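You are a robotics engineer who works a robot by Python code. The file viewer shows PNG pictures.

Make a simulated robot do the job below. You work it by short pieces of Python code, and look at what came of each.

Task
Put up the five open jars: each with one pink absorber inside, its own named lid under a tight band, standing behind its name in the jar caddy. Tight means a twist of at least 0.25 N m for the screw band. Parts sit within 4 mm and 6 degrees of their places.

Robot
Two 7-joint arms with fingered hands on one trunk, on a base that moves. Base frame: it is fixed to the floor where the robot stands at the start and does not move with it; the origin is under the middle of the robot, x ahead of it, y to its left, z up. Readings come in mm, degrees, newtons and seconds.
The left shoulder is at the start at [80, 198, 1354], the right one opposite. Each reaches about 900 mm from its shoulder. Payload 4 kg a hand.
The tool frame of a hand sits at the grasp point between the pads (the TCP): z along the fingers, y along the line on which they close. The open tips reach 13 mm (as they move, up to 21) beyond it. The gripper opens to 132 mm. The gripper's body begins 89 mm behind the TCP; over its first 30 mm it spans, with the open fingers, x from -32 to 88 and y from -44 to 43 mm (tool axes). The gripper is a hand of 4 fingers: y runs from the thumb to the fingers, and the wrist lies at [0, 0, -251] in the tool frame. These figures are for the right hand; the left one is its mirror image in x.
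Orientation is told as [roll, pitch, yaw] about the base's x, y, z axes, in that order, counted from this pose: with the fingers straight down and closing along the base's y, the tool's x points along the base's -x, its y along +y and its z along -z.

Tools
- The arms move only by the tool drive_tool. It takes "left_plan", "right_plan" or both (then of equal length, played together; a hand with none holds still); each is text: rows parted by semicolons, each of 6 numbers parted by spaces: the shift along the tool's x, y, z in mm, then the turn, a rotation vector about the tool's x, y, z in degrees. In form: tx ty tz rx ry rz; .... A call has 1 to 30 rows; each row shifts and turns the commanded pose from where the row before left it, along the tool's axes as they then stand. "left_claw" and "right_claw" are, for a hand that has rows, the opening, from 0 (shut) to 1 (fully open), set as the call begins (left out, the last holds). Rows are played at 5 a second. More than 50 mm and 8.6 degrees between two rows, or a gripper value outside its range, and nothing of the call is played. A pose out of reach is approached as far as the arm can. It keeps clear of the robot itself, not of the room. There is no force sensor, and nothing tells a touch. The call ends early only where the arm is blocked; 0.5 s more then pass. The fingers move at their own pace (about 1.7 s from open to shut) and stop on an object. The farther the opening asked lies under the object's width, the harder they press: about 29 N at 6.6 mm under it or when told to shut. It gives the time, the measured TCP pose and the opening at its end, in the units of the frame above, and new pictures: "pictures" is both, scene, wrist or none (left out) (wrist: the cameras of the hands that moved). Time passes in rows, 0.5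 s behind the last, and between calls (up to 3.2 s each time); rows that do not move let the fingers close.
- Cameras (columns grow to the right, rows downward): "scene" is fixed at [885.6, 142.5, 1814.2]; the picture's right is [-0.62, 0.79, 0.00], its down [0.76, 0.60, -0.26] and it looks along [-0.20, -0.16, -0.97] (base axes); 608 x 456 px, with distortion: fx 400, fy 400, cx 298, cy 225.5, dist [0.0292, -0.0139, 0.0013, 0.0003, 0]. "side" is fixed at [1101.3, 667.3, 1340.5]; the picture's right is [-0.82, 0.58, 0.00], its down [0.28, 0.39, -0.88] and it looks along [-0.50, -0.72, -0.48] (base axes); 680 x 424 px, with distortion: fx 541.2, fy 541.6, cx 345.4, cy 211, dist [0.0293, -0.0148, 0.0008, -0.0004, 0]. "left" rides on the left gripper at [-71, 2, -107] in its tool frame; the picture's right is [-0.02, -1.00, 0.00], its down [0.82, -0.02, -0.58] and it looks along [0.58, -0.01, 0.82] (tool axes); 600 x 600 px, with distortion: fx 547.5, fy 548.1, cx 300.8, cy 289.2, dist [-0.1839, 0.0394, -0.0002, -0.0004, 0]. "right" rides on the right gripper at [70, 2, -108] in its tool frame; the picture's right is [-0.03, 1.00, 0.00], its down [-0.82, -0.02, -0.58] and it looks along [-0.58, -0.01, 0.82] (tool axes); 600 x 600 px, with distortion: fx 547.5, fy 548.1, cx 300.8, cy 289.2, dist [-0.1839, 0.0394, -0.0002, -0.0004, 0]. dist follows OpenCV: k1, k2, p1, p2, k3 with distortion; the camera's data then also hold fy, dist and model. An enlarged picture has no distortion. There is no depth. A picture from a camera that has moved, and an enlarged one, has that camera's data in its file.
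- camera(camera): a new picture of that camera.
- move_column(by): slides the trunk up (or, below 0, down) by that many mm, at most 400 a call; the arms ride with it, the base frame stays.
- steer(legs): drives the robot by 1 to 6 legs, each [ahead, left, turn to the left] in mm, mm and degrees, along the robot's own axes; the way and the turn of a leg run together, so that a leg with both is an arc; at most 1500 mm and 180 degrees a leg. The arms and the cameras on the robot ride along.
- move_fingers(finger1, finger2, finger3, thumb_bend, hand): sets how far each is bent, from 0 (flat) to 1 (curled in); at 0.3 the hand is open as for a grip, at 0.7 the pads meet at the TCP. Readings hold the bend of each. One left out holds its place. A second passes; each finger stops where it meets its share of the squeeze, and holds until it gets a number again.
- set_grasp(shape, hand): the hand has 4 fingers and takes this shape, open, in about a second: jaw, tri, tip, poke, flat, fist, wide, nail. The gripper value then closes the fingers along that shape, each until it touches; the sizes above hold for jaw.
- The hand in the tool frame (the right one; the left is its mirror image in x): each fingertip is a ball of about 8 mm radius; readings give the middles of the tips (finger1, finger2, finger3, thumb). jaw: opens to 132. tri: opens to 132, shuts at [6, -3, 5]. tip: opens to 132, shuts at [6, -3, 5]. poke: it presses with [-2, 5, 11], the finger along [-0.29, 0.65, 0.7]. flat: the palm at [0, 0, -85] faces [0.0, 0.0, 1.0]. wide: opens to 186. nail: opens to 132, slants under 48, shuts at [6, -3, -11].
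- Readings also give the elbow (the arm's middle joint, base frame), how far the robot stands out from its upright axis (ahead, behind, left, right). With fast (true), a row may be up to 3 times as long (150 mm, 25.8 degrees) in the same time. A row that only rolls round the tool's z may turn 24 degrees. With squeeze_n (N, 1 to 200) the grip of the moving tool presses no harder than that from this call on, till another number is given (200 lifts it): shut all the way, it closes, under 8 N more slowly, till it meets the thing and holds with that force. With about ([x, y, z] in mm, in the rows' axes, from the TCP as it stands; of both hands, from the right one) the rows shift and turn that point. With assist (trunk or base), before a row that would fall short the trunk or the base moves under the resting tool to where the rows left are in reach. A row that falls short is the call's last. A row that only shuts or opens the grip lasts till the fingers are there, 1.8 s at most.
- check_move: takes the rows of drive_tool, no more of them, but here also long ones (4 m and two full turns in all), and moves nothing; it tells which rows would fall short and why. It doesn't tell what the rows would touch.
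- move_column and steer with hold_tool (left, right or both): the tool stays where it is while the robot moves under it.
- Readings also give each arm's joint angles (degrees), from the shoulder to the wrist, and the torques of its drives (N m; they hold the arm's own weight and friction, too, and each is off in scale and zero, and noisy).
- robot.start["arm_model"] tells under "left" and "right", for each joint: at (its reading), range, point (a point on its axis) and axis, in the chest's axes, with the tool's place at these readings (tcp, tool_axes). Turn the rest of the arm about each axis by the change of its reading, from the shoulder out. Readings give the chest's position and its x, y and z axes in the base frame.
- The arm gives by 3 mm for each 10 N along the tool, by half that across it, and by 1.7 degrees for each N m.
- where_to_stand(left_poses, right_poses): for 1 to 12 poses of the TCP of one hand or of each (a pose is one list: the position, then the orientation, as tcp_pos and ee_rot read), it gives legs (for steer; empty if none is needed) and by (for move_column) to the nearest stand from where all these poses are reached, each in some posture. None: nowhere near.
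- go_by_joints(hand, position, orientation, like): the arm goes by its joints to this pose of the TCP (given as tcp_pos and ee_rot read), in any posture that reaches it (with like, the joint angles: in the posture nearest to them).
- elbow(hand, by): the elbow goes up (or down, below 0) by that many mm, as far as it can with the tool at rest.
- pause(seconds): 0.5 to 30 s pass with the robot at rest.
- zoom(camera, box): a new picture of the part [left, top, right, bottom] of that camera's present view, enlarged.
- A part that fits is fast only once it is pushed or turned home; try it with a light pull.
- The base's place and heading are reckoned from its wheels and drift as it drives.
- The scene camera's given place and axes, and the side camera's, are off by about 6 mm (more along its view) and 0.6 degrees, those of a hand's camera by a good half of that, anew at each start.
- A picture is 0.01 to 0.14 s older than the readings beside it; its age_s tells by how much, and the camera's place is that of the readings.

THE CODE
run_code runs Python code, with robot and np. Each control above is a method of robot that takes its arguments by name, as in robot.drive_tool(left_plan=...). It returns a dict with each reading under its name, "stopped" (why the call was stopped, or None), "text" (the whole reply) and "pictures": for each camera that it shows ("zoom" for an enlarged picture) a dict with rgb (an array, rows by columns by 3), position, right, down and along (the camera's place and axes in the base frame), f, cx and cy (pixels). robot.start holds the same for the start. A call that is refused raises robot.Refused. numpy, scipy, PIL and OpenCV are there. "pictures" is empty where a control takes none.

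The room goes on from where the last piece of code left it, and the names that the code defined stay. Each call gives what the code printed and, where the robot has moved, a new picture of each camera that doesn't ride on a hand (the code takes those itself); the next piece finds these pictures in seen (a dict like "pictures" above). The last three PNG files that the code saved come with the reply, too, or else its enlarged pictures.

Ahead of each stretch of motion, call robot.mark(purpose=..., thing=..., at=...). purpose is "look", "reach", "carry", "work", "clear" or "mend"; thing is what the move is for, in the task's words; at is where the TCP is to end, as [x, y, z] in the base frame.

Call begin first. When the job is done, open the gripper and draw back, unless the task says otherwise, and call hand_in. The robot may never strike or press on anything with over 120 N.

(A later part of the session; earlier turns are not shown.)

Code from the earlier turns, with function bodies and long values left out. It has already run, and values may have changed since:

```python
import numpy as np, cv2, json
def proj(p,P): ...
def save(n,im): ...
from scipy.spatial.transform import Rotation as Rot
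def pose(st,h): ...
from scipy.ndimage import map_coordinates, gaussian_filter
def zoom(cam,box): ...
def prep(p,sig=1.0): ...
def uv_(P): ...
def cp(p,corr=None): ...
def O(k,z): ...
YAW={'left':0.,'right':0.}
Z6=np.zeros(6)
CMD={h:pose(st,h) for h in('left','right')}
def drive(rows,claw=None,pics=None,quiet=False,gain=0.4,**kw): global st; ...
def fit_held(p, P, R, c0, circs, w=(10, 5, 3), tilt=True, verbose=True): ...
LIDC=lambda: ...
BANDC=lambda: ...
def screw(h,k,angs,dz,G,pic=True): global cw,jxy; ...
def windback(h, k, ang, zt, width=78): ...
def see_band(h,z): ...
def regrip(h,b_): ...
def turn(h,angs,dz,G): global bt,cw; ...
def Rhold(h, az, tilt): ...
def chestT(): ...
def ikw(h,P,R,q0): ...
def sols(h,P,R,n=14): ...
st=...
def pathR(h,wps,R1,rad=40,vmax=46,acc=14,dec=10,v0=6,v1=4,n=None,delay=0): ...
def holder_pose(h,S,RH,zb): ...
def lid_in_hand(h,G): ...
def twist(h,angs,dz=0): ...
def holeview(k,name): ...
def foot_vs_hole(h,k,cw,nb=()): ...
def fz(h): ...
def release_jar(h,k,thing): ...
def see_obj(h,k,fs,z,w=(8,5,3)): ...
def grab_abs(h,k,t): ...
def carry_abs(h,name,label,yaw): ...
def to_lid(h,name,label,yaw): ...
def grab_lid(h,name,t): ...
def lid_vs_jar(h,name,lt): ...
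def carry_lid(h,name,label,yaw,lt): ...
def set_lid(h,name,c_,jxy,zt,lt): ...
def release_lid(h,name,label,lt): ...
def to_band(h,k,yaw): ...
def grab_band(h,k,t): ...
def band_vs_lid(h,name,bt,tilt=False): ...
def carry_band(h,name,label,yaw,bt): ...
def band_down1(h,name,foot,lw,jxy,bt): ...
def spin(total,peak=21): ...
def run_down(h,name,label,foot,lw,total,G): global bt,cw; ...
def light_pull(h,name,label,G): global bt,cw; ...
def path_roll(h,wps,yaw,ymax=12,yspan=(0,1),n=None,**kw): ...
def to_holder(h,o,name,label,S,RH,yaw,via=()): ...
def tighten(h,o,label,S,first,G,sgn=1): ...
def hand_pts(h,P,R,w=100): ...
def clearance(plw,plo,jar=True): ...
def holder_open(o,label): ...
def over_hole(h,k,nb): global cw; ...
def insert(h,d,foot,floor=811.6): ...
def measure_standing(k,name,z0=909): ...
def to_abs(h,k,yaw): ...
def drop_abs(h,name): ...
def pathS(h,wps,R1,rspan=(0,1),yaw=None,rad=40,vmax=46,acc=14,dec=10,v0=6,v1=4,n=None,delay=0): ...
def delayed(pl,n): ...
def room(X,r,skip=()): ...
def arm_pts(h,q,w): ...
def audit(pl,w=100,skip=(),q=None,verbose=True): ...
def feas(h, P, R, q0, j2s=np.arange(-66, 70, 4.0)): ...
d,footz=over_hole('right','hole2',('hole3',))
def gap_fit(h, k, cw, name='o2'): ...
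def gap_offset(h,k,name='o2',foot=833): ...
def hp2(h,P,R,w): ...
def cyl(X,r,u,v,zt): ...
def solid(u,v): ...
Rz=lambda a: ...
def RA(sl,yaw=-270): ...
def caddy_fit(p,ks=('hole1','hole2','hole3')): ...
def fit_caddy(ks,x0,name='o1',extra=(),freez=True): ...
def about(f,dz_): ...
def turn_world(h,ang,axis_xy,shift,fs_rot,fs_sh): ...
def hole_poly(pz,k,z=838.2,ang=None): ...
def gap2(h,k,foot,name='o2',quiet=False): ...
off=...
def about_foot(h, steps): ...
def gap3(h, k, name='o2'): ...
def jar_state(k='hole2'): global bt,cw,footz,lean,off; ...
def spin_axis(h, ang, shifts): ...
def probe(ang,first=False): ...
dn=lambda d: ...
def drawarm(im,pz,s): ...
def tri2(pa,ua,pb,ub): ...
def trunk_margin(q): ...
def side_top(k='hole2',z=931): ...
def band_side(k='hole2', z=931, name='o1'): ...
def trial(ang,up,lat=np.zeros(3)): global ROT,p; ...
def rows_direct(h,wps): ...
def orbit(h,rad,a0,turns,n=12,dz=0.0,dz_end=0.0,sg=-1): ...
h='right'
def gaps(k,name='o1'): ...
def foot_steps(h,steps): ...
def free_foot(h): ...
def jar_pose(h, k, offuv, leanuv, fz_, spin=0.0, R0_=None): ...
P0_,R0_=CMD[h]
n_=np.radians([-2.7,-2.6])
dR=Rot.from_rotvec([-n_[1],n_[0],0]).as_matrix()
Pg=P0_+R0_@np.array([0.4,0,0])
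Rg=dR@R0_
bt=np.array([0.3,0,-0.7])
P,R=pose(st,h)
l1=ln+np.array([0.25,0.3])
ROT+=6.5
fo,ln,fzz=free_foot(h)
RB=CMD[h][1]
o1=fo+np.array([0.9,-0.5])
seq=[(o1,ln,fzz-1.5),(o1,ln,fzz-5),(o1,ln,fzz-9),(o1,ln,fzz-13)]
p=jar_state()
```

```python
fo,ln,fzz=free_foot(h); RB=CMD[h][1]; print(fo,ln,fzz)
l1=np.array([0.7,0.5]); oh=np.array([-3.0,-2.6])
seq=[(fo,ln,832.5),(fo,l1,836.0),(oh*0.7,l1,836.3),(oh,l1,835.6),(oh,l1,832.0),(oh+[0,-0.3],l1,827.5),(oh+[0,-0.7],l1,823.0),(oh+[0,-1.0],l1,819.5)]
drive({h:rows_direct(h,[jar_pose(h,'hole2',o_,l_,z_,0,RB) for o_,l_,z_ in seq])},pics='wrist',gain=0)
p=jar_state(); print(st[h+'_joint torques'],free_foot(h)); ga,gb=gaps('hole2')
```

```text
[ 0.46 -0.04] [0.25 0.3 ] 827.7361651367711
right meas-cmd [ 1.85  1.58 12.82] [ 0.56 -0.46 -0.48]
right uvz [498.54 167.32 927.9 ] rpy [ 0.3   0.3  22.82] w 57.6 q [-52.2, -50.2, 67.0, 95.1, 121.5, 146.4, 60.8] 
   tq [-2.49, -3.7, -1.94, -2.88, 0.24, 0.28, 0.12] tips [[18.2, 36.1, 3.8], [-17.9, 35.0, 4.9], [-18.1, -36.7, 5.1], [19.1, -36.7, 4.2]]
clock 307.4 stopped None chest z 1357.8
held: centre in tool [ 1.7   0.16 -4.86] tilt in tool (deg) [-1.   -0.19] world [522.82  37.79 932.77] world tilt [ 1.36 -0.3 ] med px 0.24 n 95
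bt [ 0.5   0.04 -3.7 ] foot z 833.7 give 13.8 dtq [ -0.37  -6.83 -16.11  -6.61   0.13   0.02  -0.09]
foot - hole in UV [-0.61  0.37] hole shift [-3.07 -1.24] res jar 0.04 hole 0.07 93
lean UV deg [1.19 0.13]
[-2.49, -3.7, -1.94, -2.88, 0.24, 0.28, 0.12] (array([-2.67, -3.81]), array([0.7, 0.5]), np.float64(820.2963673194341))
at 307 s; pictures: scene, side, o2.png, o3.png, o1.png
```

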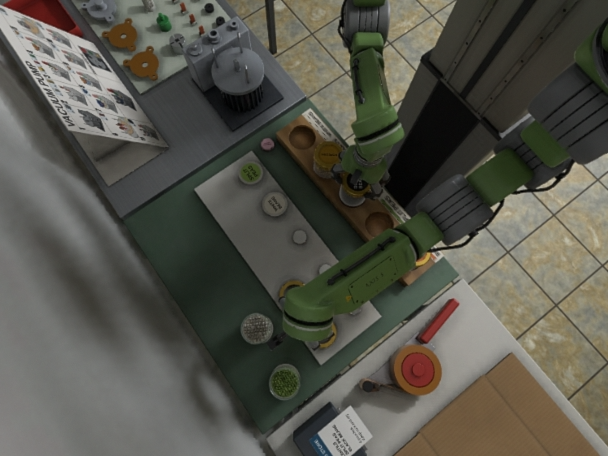

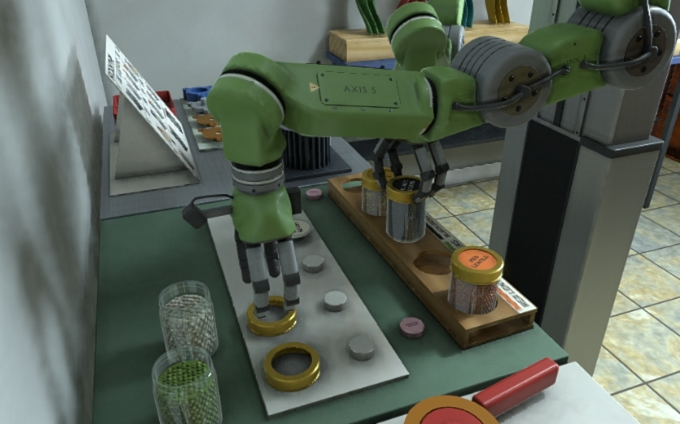

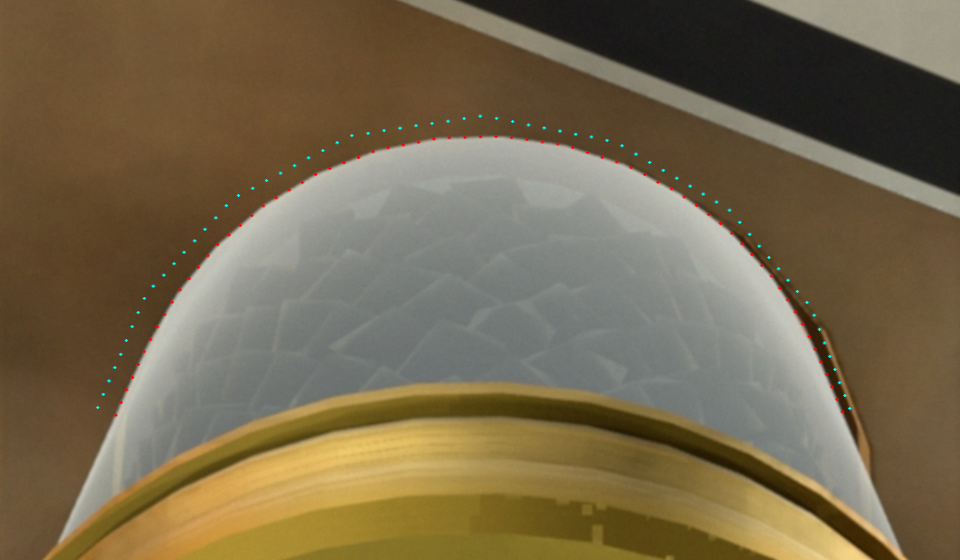

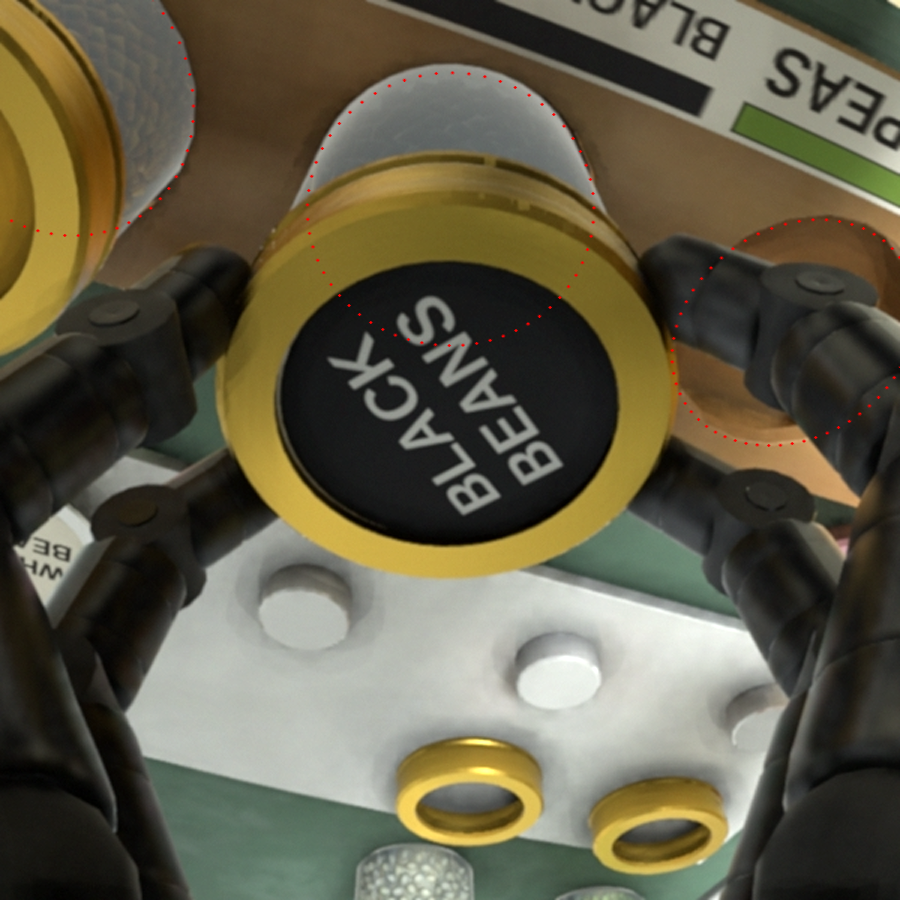

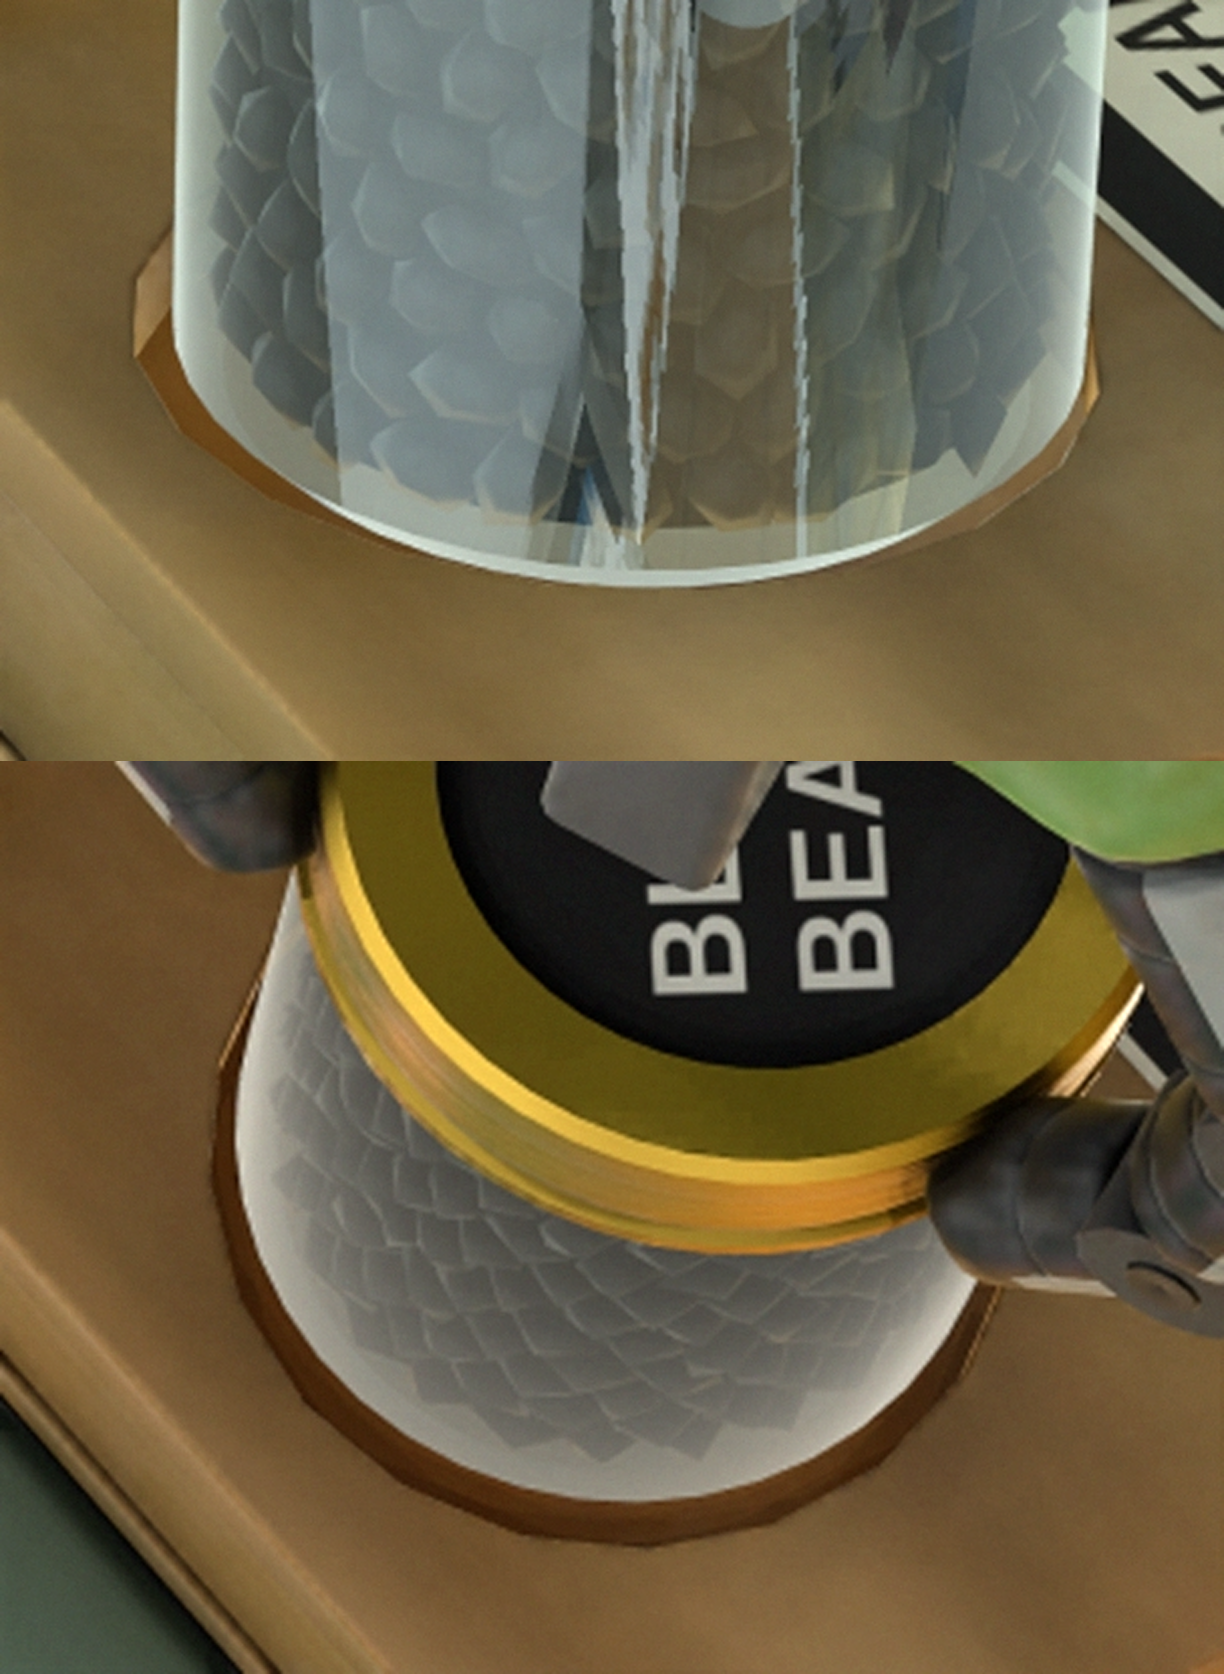

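```python
def side_gap(a_):
    im=prep(a_).sum(2); out=[]
    def edge(row,x0,x1,sg):
        g=np.gradient(gaussian_filter(im[row-2:row+3,x0:x1].mean(0),0.7))*sg; i=int(g.argmax()); i=min(max(i,1),len(g)-2)
        return x0+i+0.5*(g[i-1]-g[i+1])/(g[i-1]-2*g[i]+g[i+1])
    rl=np.arange(20,125,8); rr=np.arange(125,170,5)
    L=np.polyfit(rl,[edge(r,75,118,1) for r in rl],1); Rr=np.polyfit(rr,[edge(r,585,625,-1) for r in rr],1)
    xl=np.polyval(L,178); xr=np.polyval(Rr,205); hl=edge(175,68,82,1)
    return round(float((xl-hl)/7.28),2),round(float(hl),1),round(float((xr-xl)/7.28),2)
print(side_gap(ga))
bt=np.array([0.6,0.2,-3.0]); NT=np.array([np.sin(np.radians(-0.5)),0,-1.0]); RB=CMD[h][1]; LQ=np.array([-1.6,1.6])
seq=[((-2.5,-3.0),(0.7,0.5),826),((-1.5,-1.5),(0.7,0.5),833),((0,-0.5),(0.2,0.7),837.5),((0.8,-0.8),LQ*0.7,838.0),((0.8,-0.8),LQ,837.0),((0.8,-0.8),LQ,834.5),((-2,2),LQ,834.0),((-4,4),LQ,833.8)]
drive({h:rows_direct(h,[jar_pose(h,'hole2',o_,l_,z_,0,RB) for o_,l_,z_ in seq])},pics='wrist',gain=0)
p=jar_state(); print(st[h+'_joint torques'],free_foot(h)); ga,gb=gaps('hole2'); print(side_gap(ga))
```

```text
(2.86, 74.3, 69.68)
right meas-cmd [ 0.31 -2.63  0.75] [-0.66 -0.27 -0.15]
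right uvz [493.19 172.45 930.  ] rpy [-2.8  -1.5  23.22] w 57.7 q [-57.8, -50.2, 67.3, 95.0, 117.0, 147.1, 64.3] 
   tq [-3.07, 4.82, 15.1, 3.79, 0.78, 0.77, 0.19] tips [[18.2, 36.1, 3.8], [-17.9, 35.0, 4.9], [-18.1, -36.7, 5.1], [19.1, -36.7, 4.2]]
clock 309.2 stopped None chest z 1357.4
held: centre in tool [ 0.73 -1.3  -2.48] tilt in tool (deg) [-0.44  0.27] world [520.    42.91 932.52] world tilt [-1.52  2.87] med px 0.22 n 94
bt [ 0.8  -0.13 -2.83] foot z 834.2 give 1.8 dtq [-0.95  1.69  0.93  0.06  0.67  0.51 -0.02]
foot - hole in UV [-0.52 -0.61] hole shift [-0.3  -0.19] res jar 0.08 hole 0.05 123
lean UV deg [-2.76  2.27]
[-3.07, 4.82, 15.1, 3.79, 0.78, 0.77, 0.19] (array([-4.2 ,  3.75]), array([-1.6,  1.6]), np.float64(833.6338637588904))
(1.67, 74.5, 70.09)
at 309 s; pictures: scene, side, o2.png, o3.png, o1.png
```

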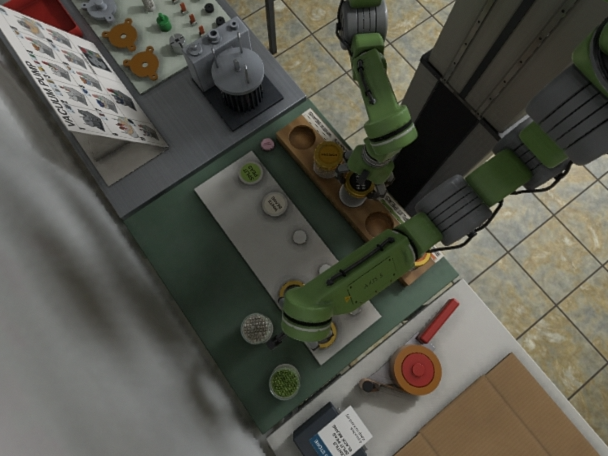

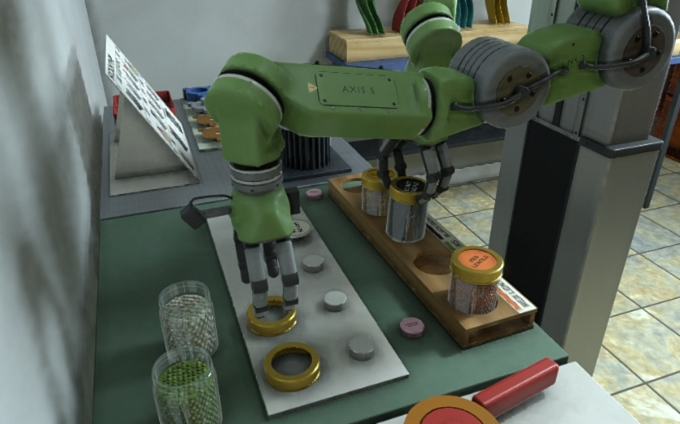

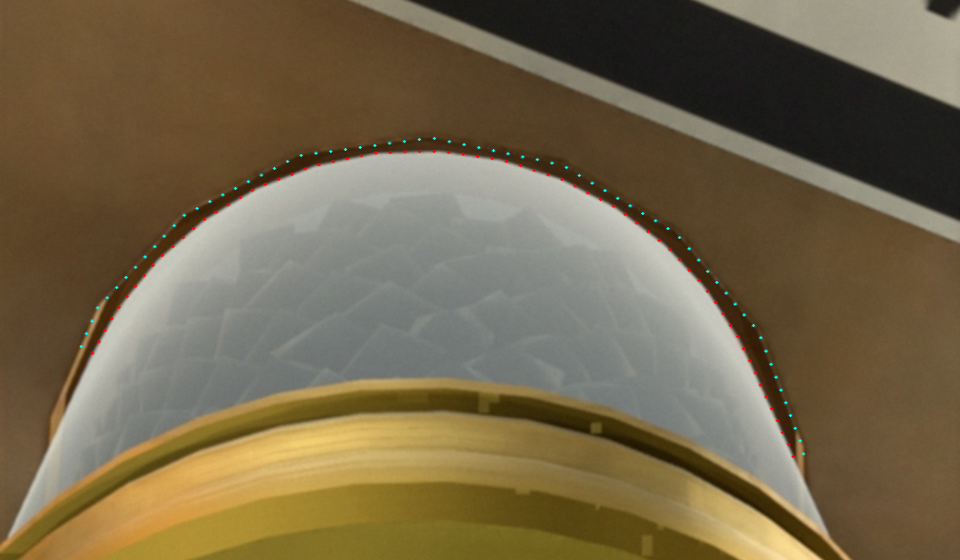

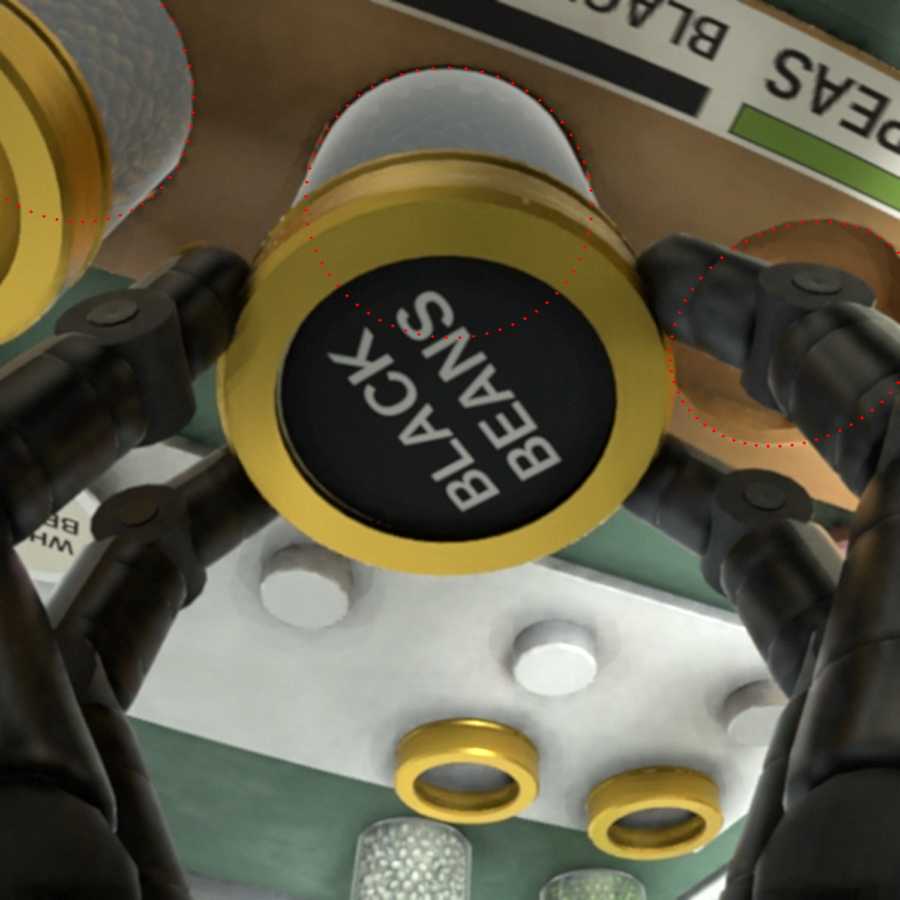

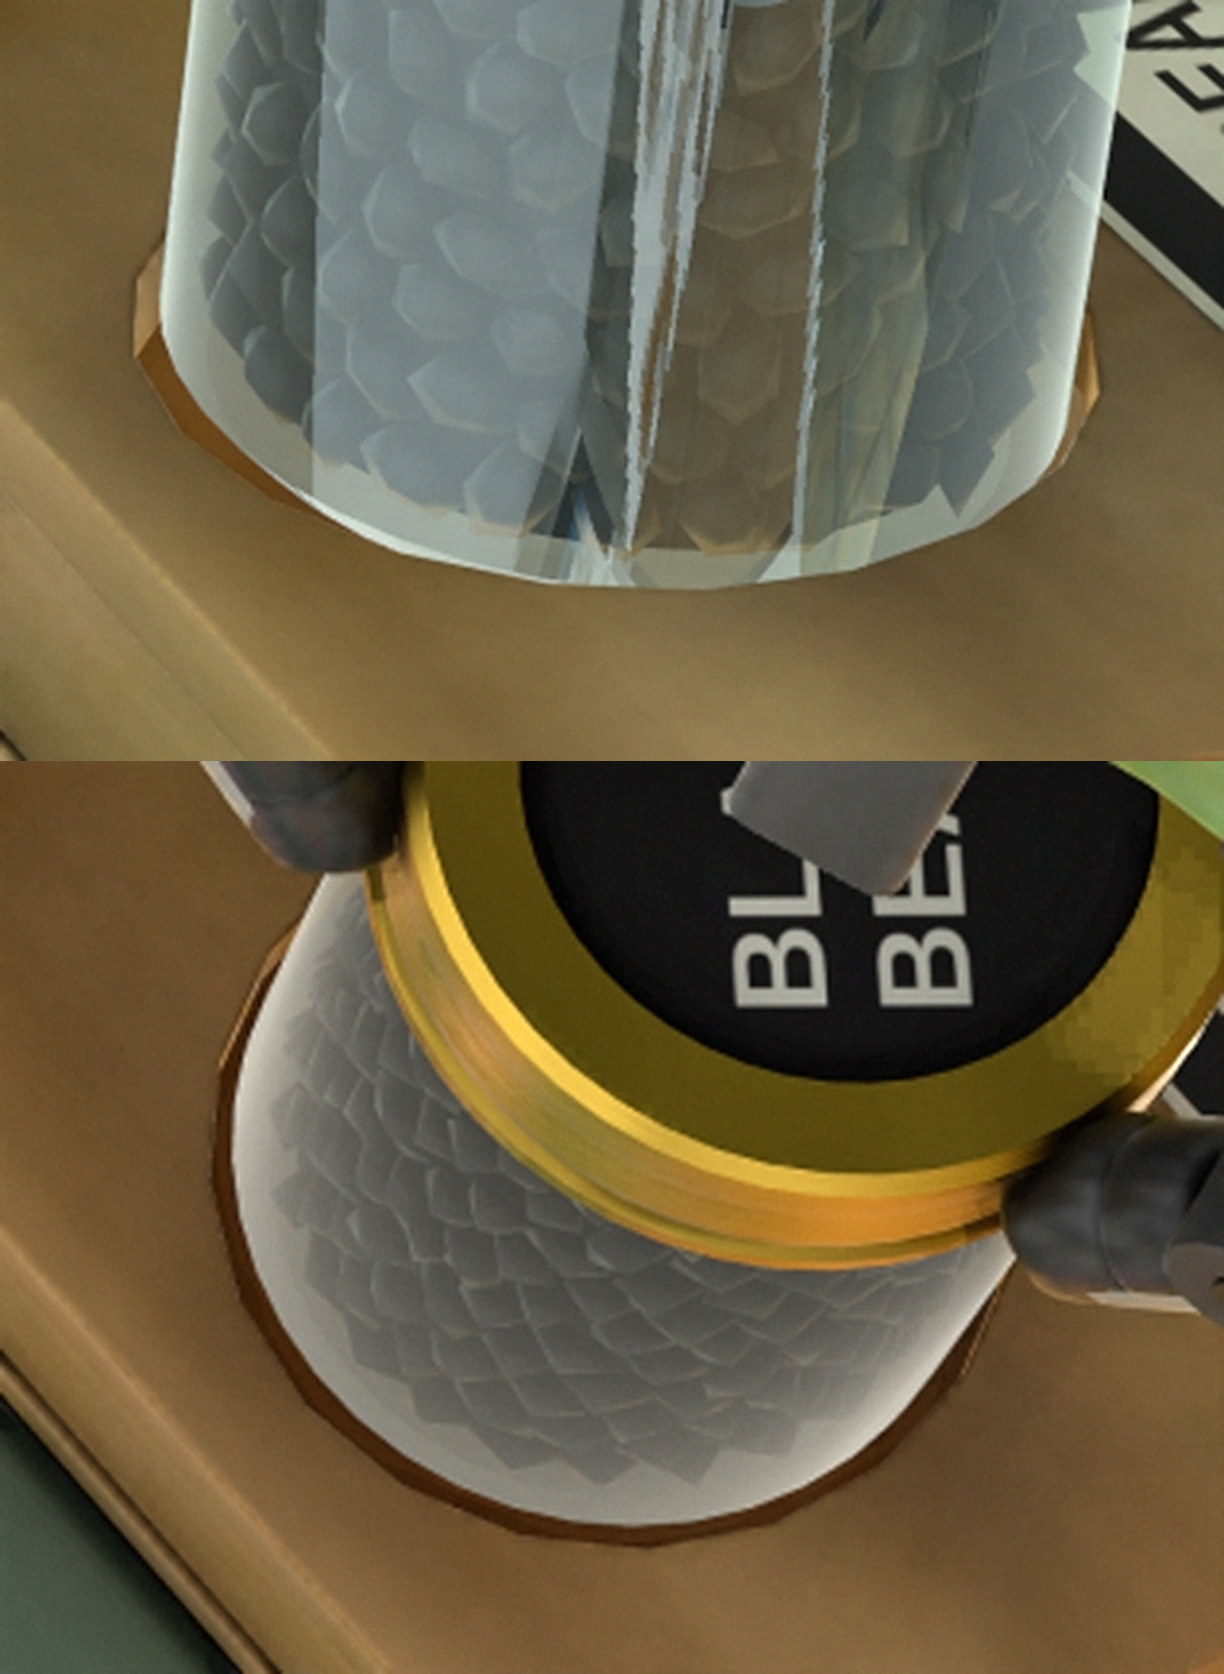

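```python
RB=CMD[h][1]; SP=0; SC=[]
def spin_step(ds,o_=(-4,4),l_=None,z_=833.8,n=1):
    global SP,ROT,ga,gb,p
    l_=LQ if l_ is None else l_
    drive({h:rows_direct(h,[jar_pose(h,'hole2',o_,l_,z_,SP+ds*(i+1)/n,RB) for i in range(n)])},pics='wrist',gain=0,quiet=True); SP+=ds; ROT+=ds; YAW[h]+=ds
    import io,contextlib
    with contextlib.redirect_stdout(io.StringIO()): p=jar_state()
    ga,gb=gaps('hole2'); P,R=pose(st,h); dr=np.degrees(Rot.from_matrix(R@CMD[h][1].T).as_rotvec()); tq=st[h+'_joint torques']
    SC.append((round(ROT,1),side_gap(ga)[0],uv_(off).round(2).tolist(),round(footz,1),np.degrees(uv_(lean)).round(1).tolist(),round(dr[2],2),tq[2],tq[6])); print(SC[-1])
    return abs(tq[6])>0.75
for i in range(3):
    if spin_step(-3): break
```

```text
(44.8, 1.92, [-0.45, -1.09], np.float64(834.0), [-2.8, 2.5], np.float64(0.25), 15.31, 0.23)
(41.8, 2.46, [-0.31, 0.29], np.float64(832.7), [-2.9, 2.6], np.float64(0.34), 15.32, 0.28)
(38.8, 2.15, [-0.68, -0.66], np.float64(832.9), [-3.0, 2.8], np.float64(-0.07), 16.21, 0.3)
at 311 s; pictures: scene, side, o2.png, o3.png, o1.png
```

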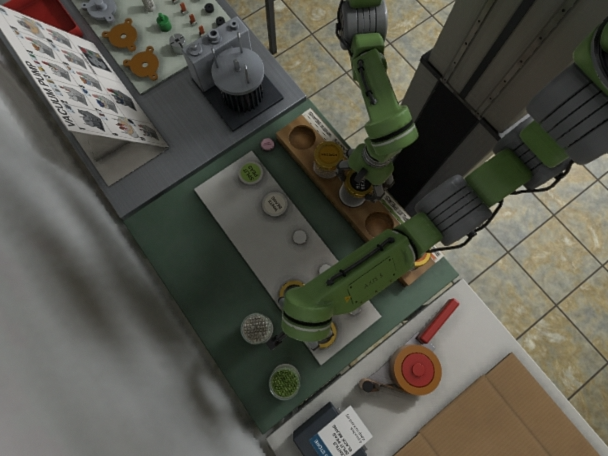

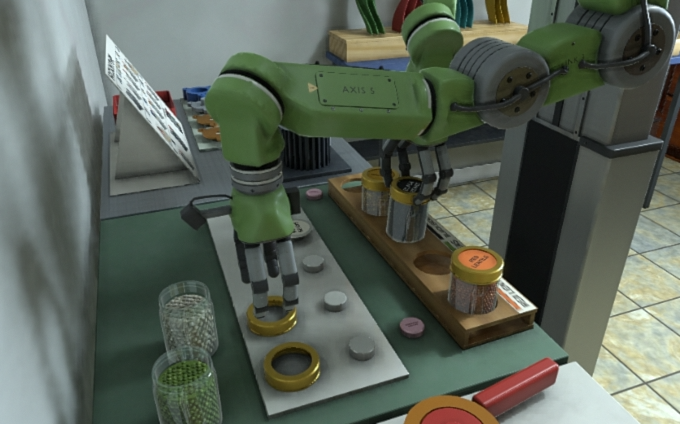

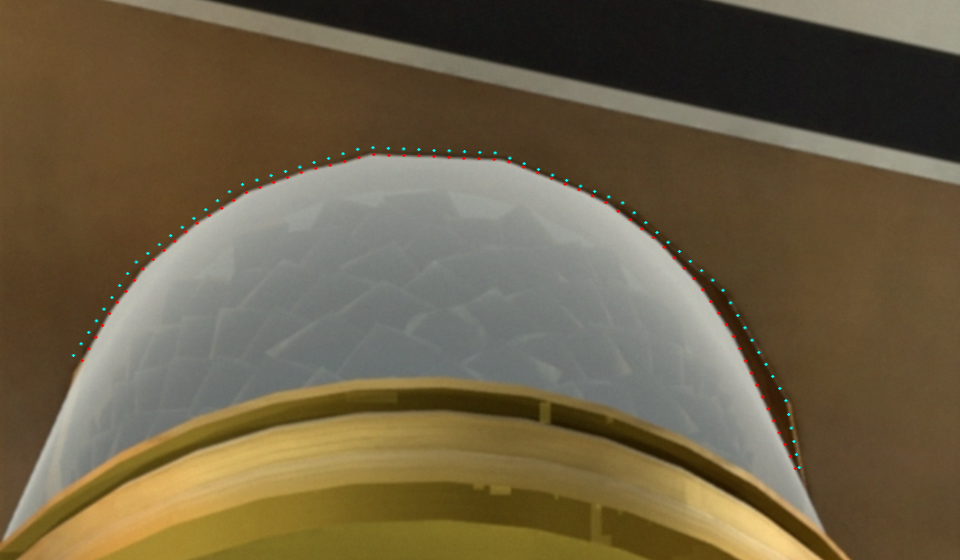

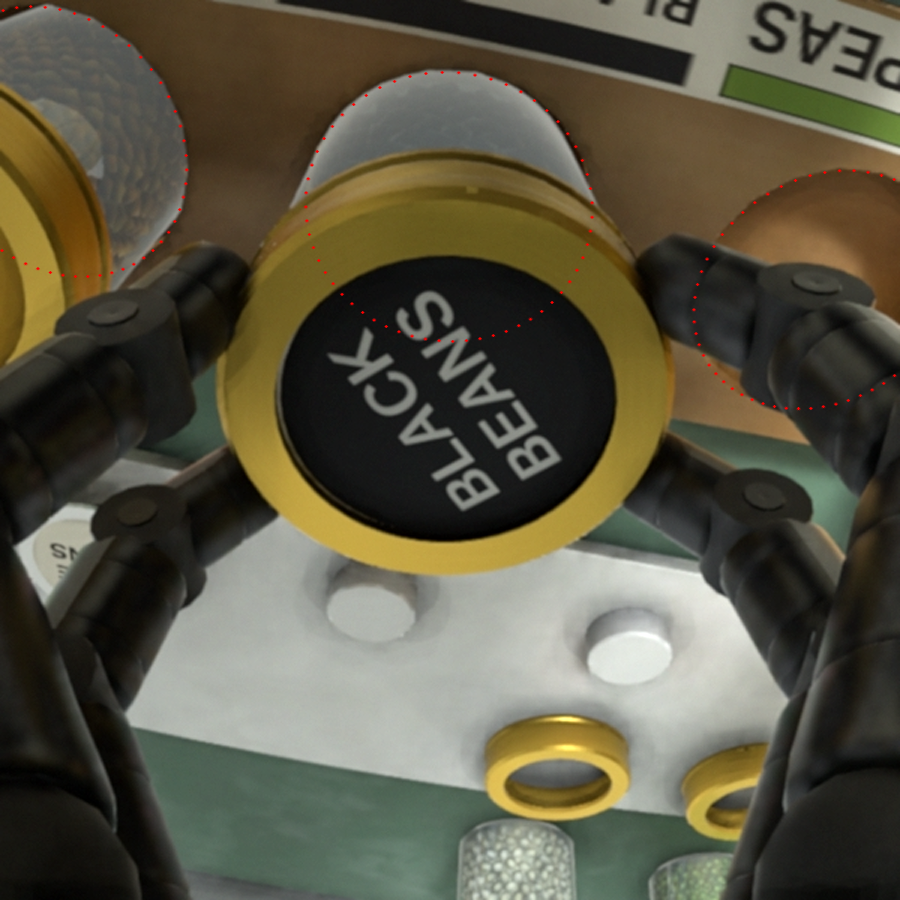

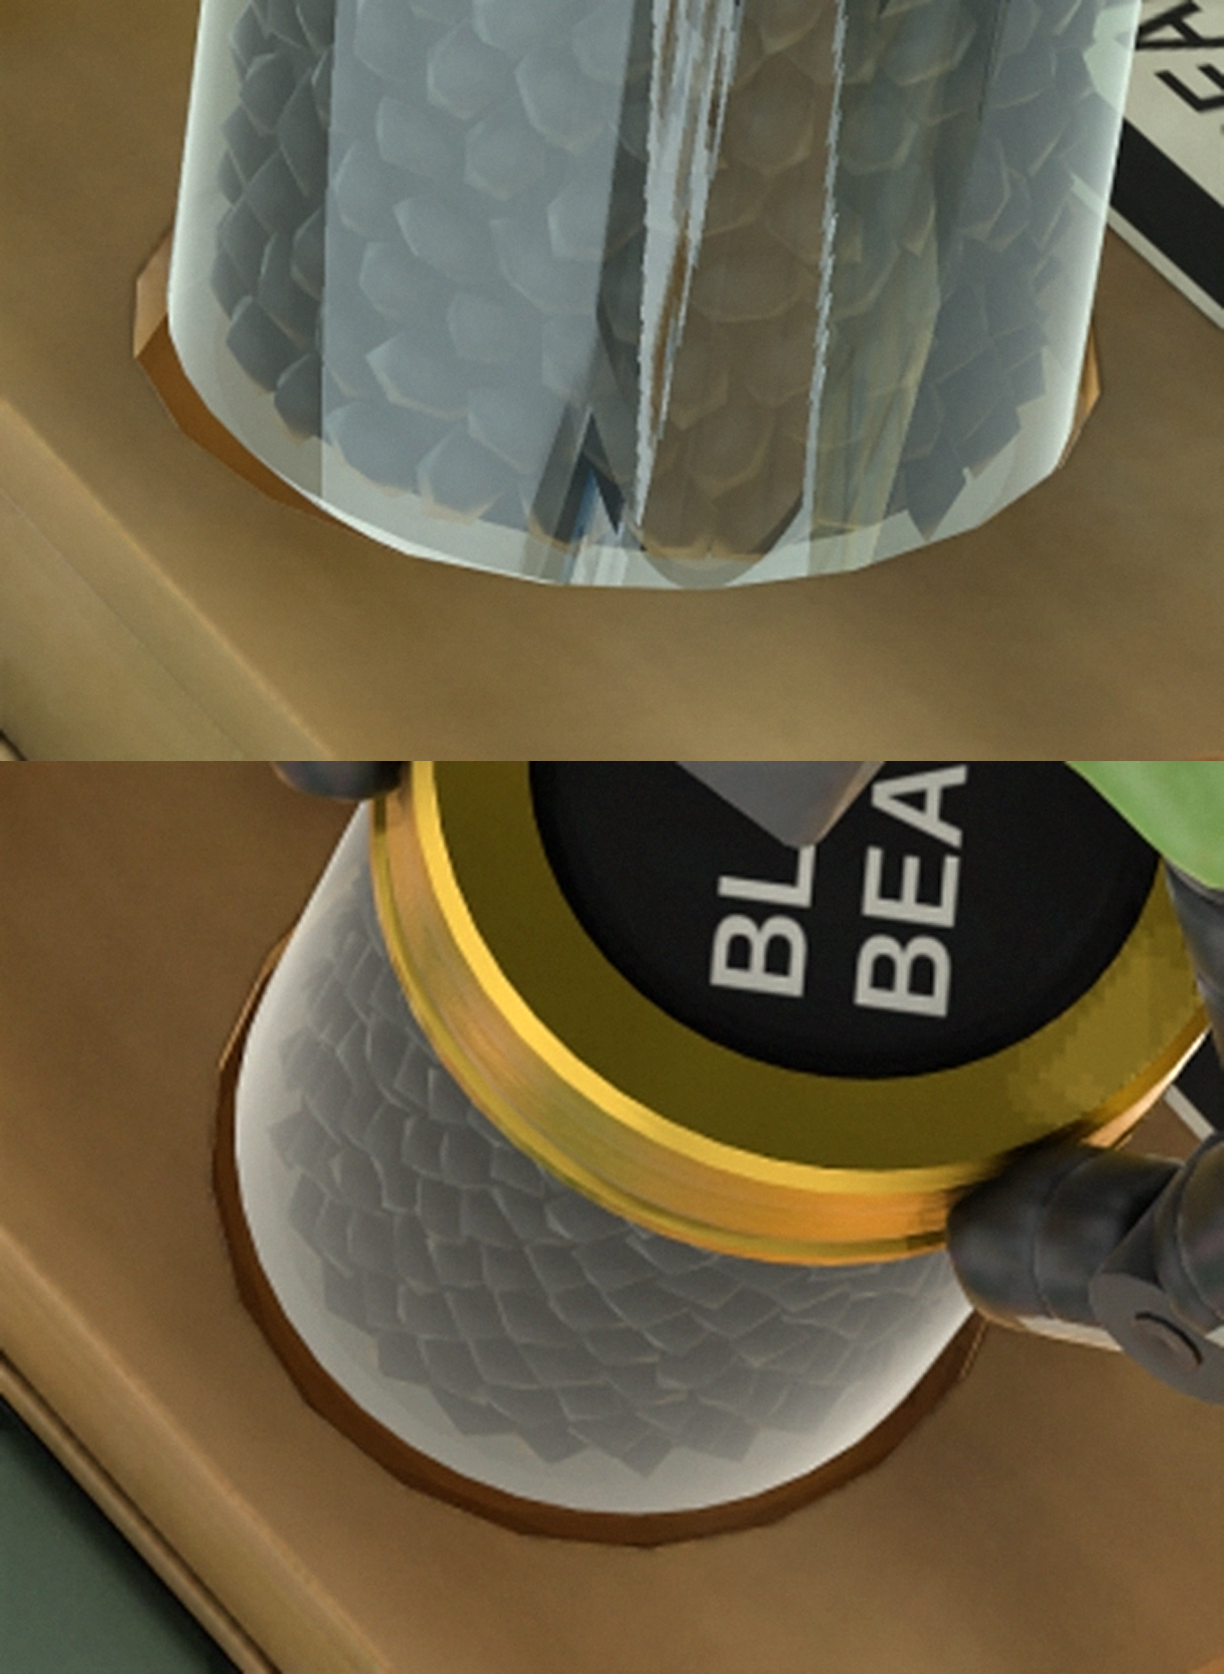

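```python
from PIL import Image
TL=[]
def tile():
    u,v=proj(cp(p),O('hole2',838))[0]; z_=zoom('right',[u-115,20,u+115,160])
    a=cv2.resize(np.clip(z_['rgb']*2.2,0,255).astype(np.uint8),(620,378),interpolation=cv2.INTER_CUBIC)
    b=cv2.resize(np.clip(ga['rgb']*2.0,0,255).astype(np.uint8),(608,378),interpolation=cv2.INTER_CUBIC)
    c=cv2.resize(np.clip(gb['rgb']*2.2,0,255).astype(np.uint8),(449,378),interpolation=cv2.INTER_CUBIC)
    t=np.hstack([a,b,c]).copy(); cv2.putText(t,'ROT %.0f yaw %.0f'%(ROT,YAW[h]),(5,25),0,0.8,(255,0,0),2); TL.append(t)
tile()
for i in range(4):
    bad=spin_step(-15,n=2); tile()
    if bad: break
save('o1',np.vstack(TL))
```

```text
(23.8, 1.83, [-0.58, -0.61], np.float64(833.4), [-3.2, 3.0], np.float64(-0.28), 15.33, 0.27)
(8.8, 1.65, [-0.53, -1.25], np.float64(832.7), [-3.7, 3.2], np.float64(-0.17), 15.46, 0.22)
(-6.2, 1.97, [-0.65, -1.0], np.float64(832.2), [-3.4, 3.3], np.float64(0.26), 14.87, 0.26)
(-21.2, 1.93, [-0.75, -1.3], np.float64(833.0), [-3.4, 3.6], np.float64(-0.2), 14.44, 0.24)
at 314 s; pictures: scene, side, o2.png, o3.png, o1.png
```

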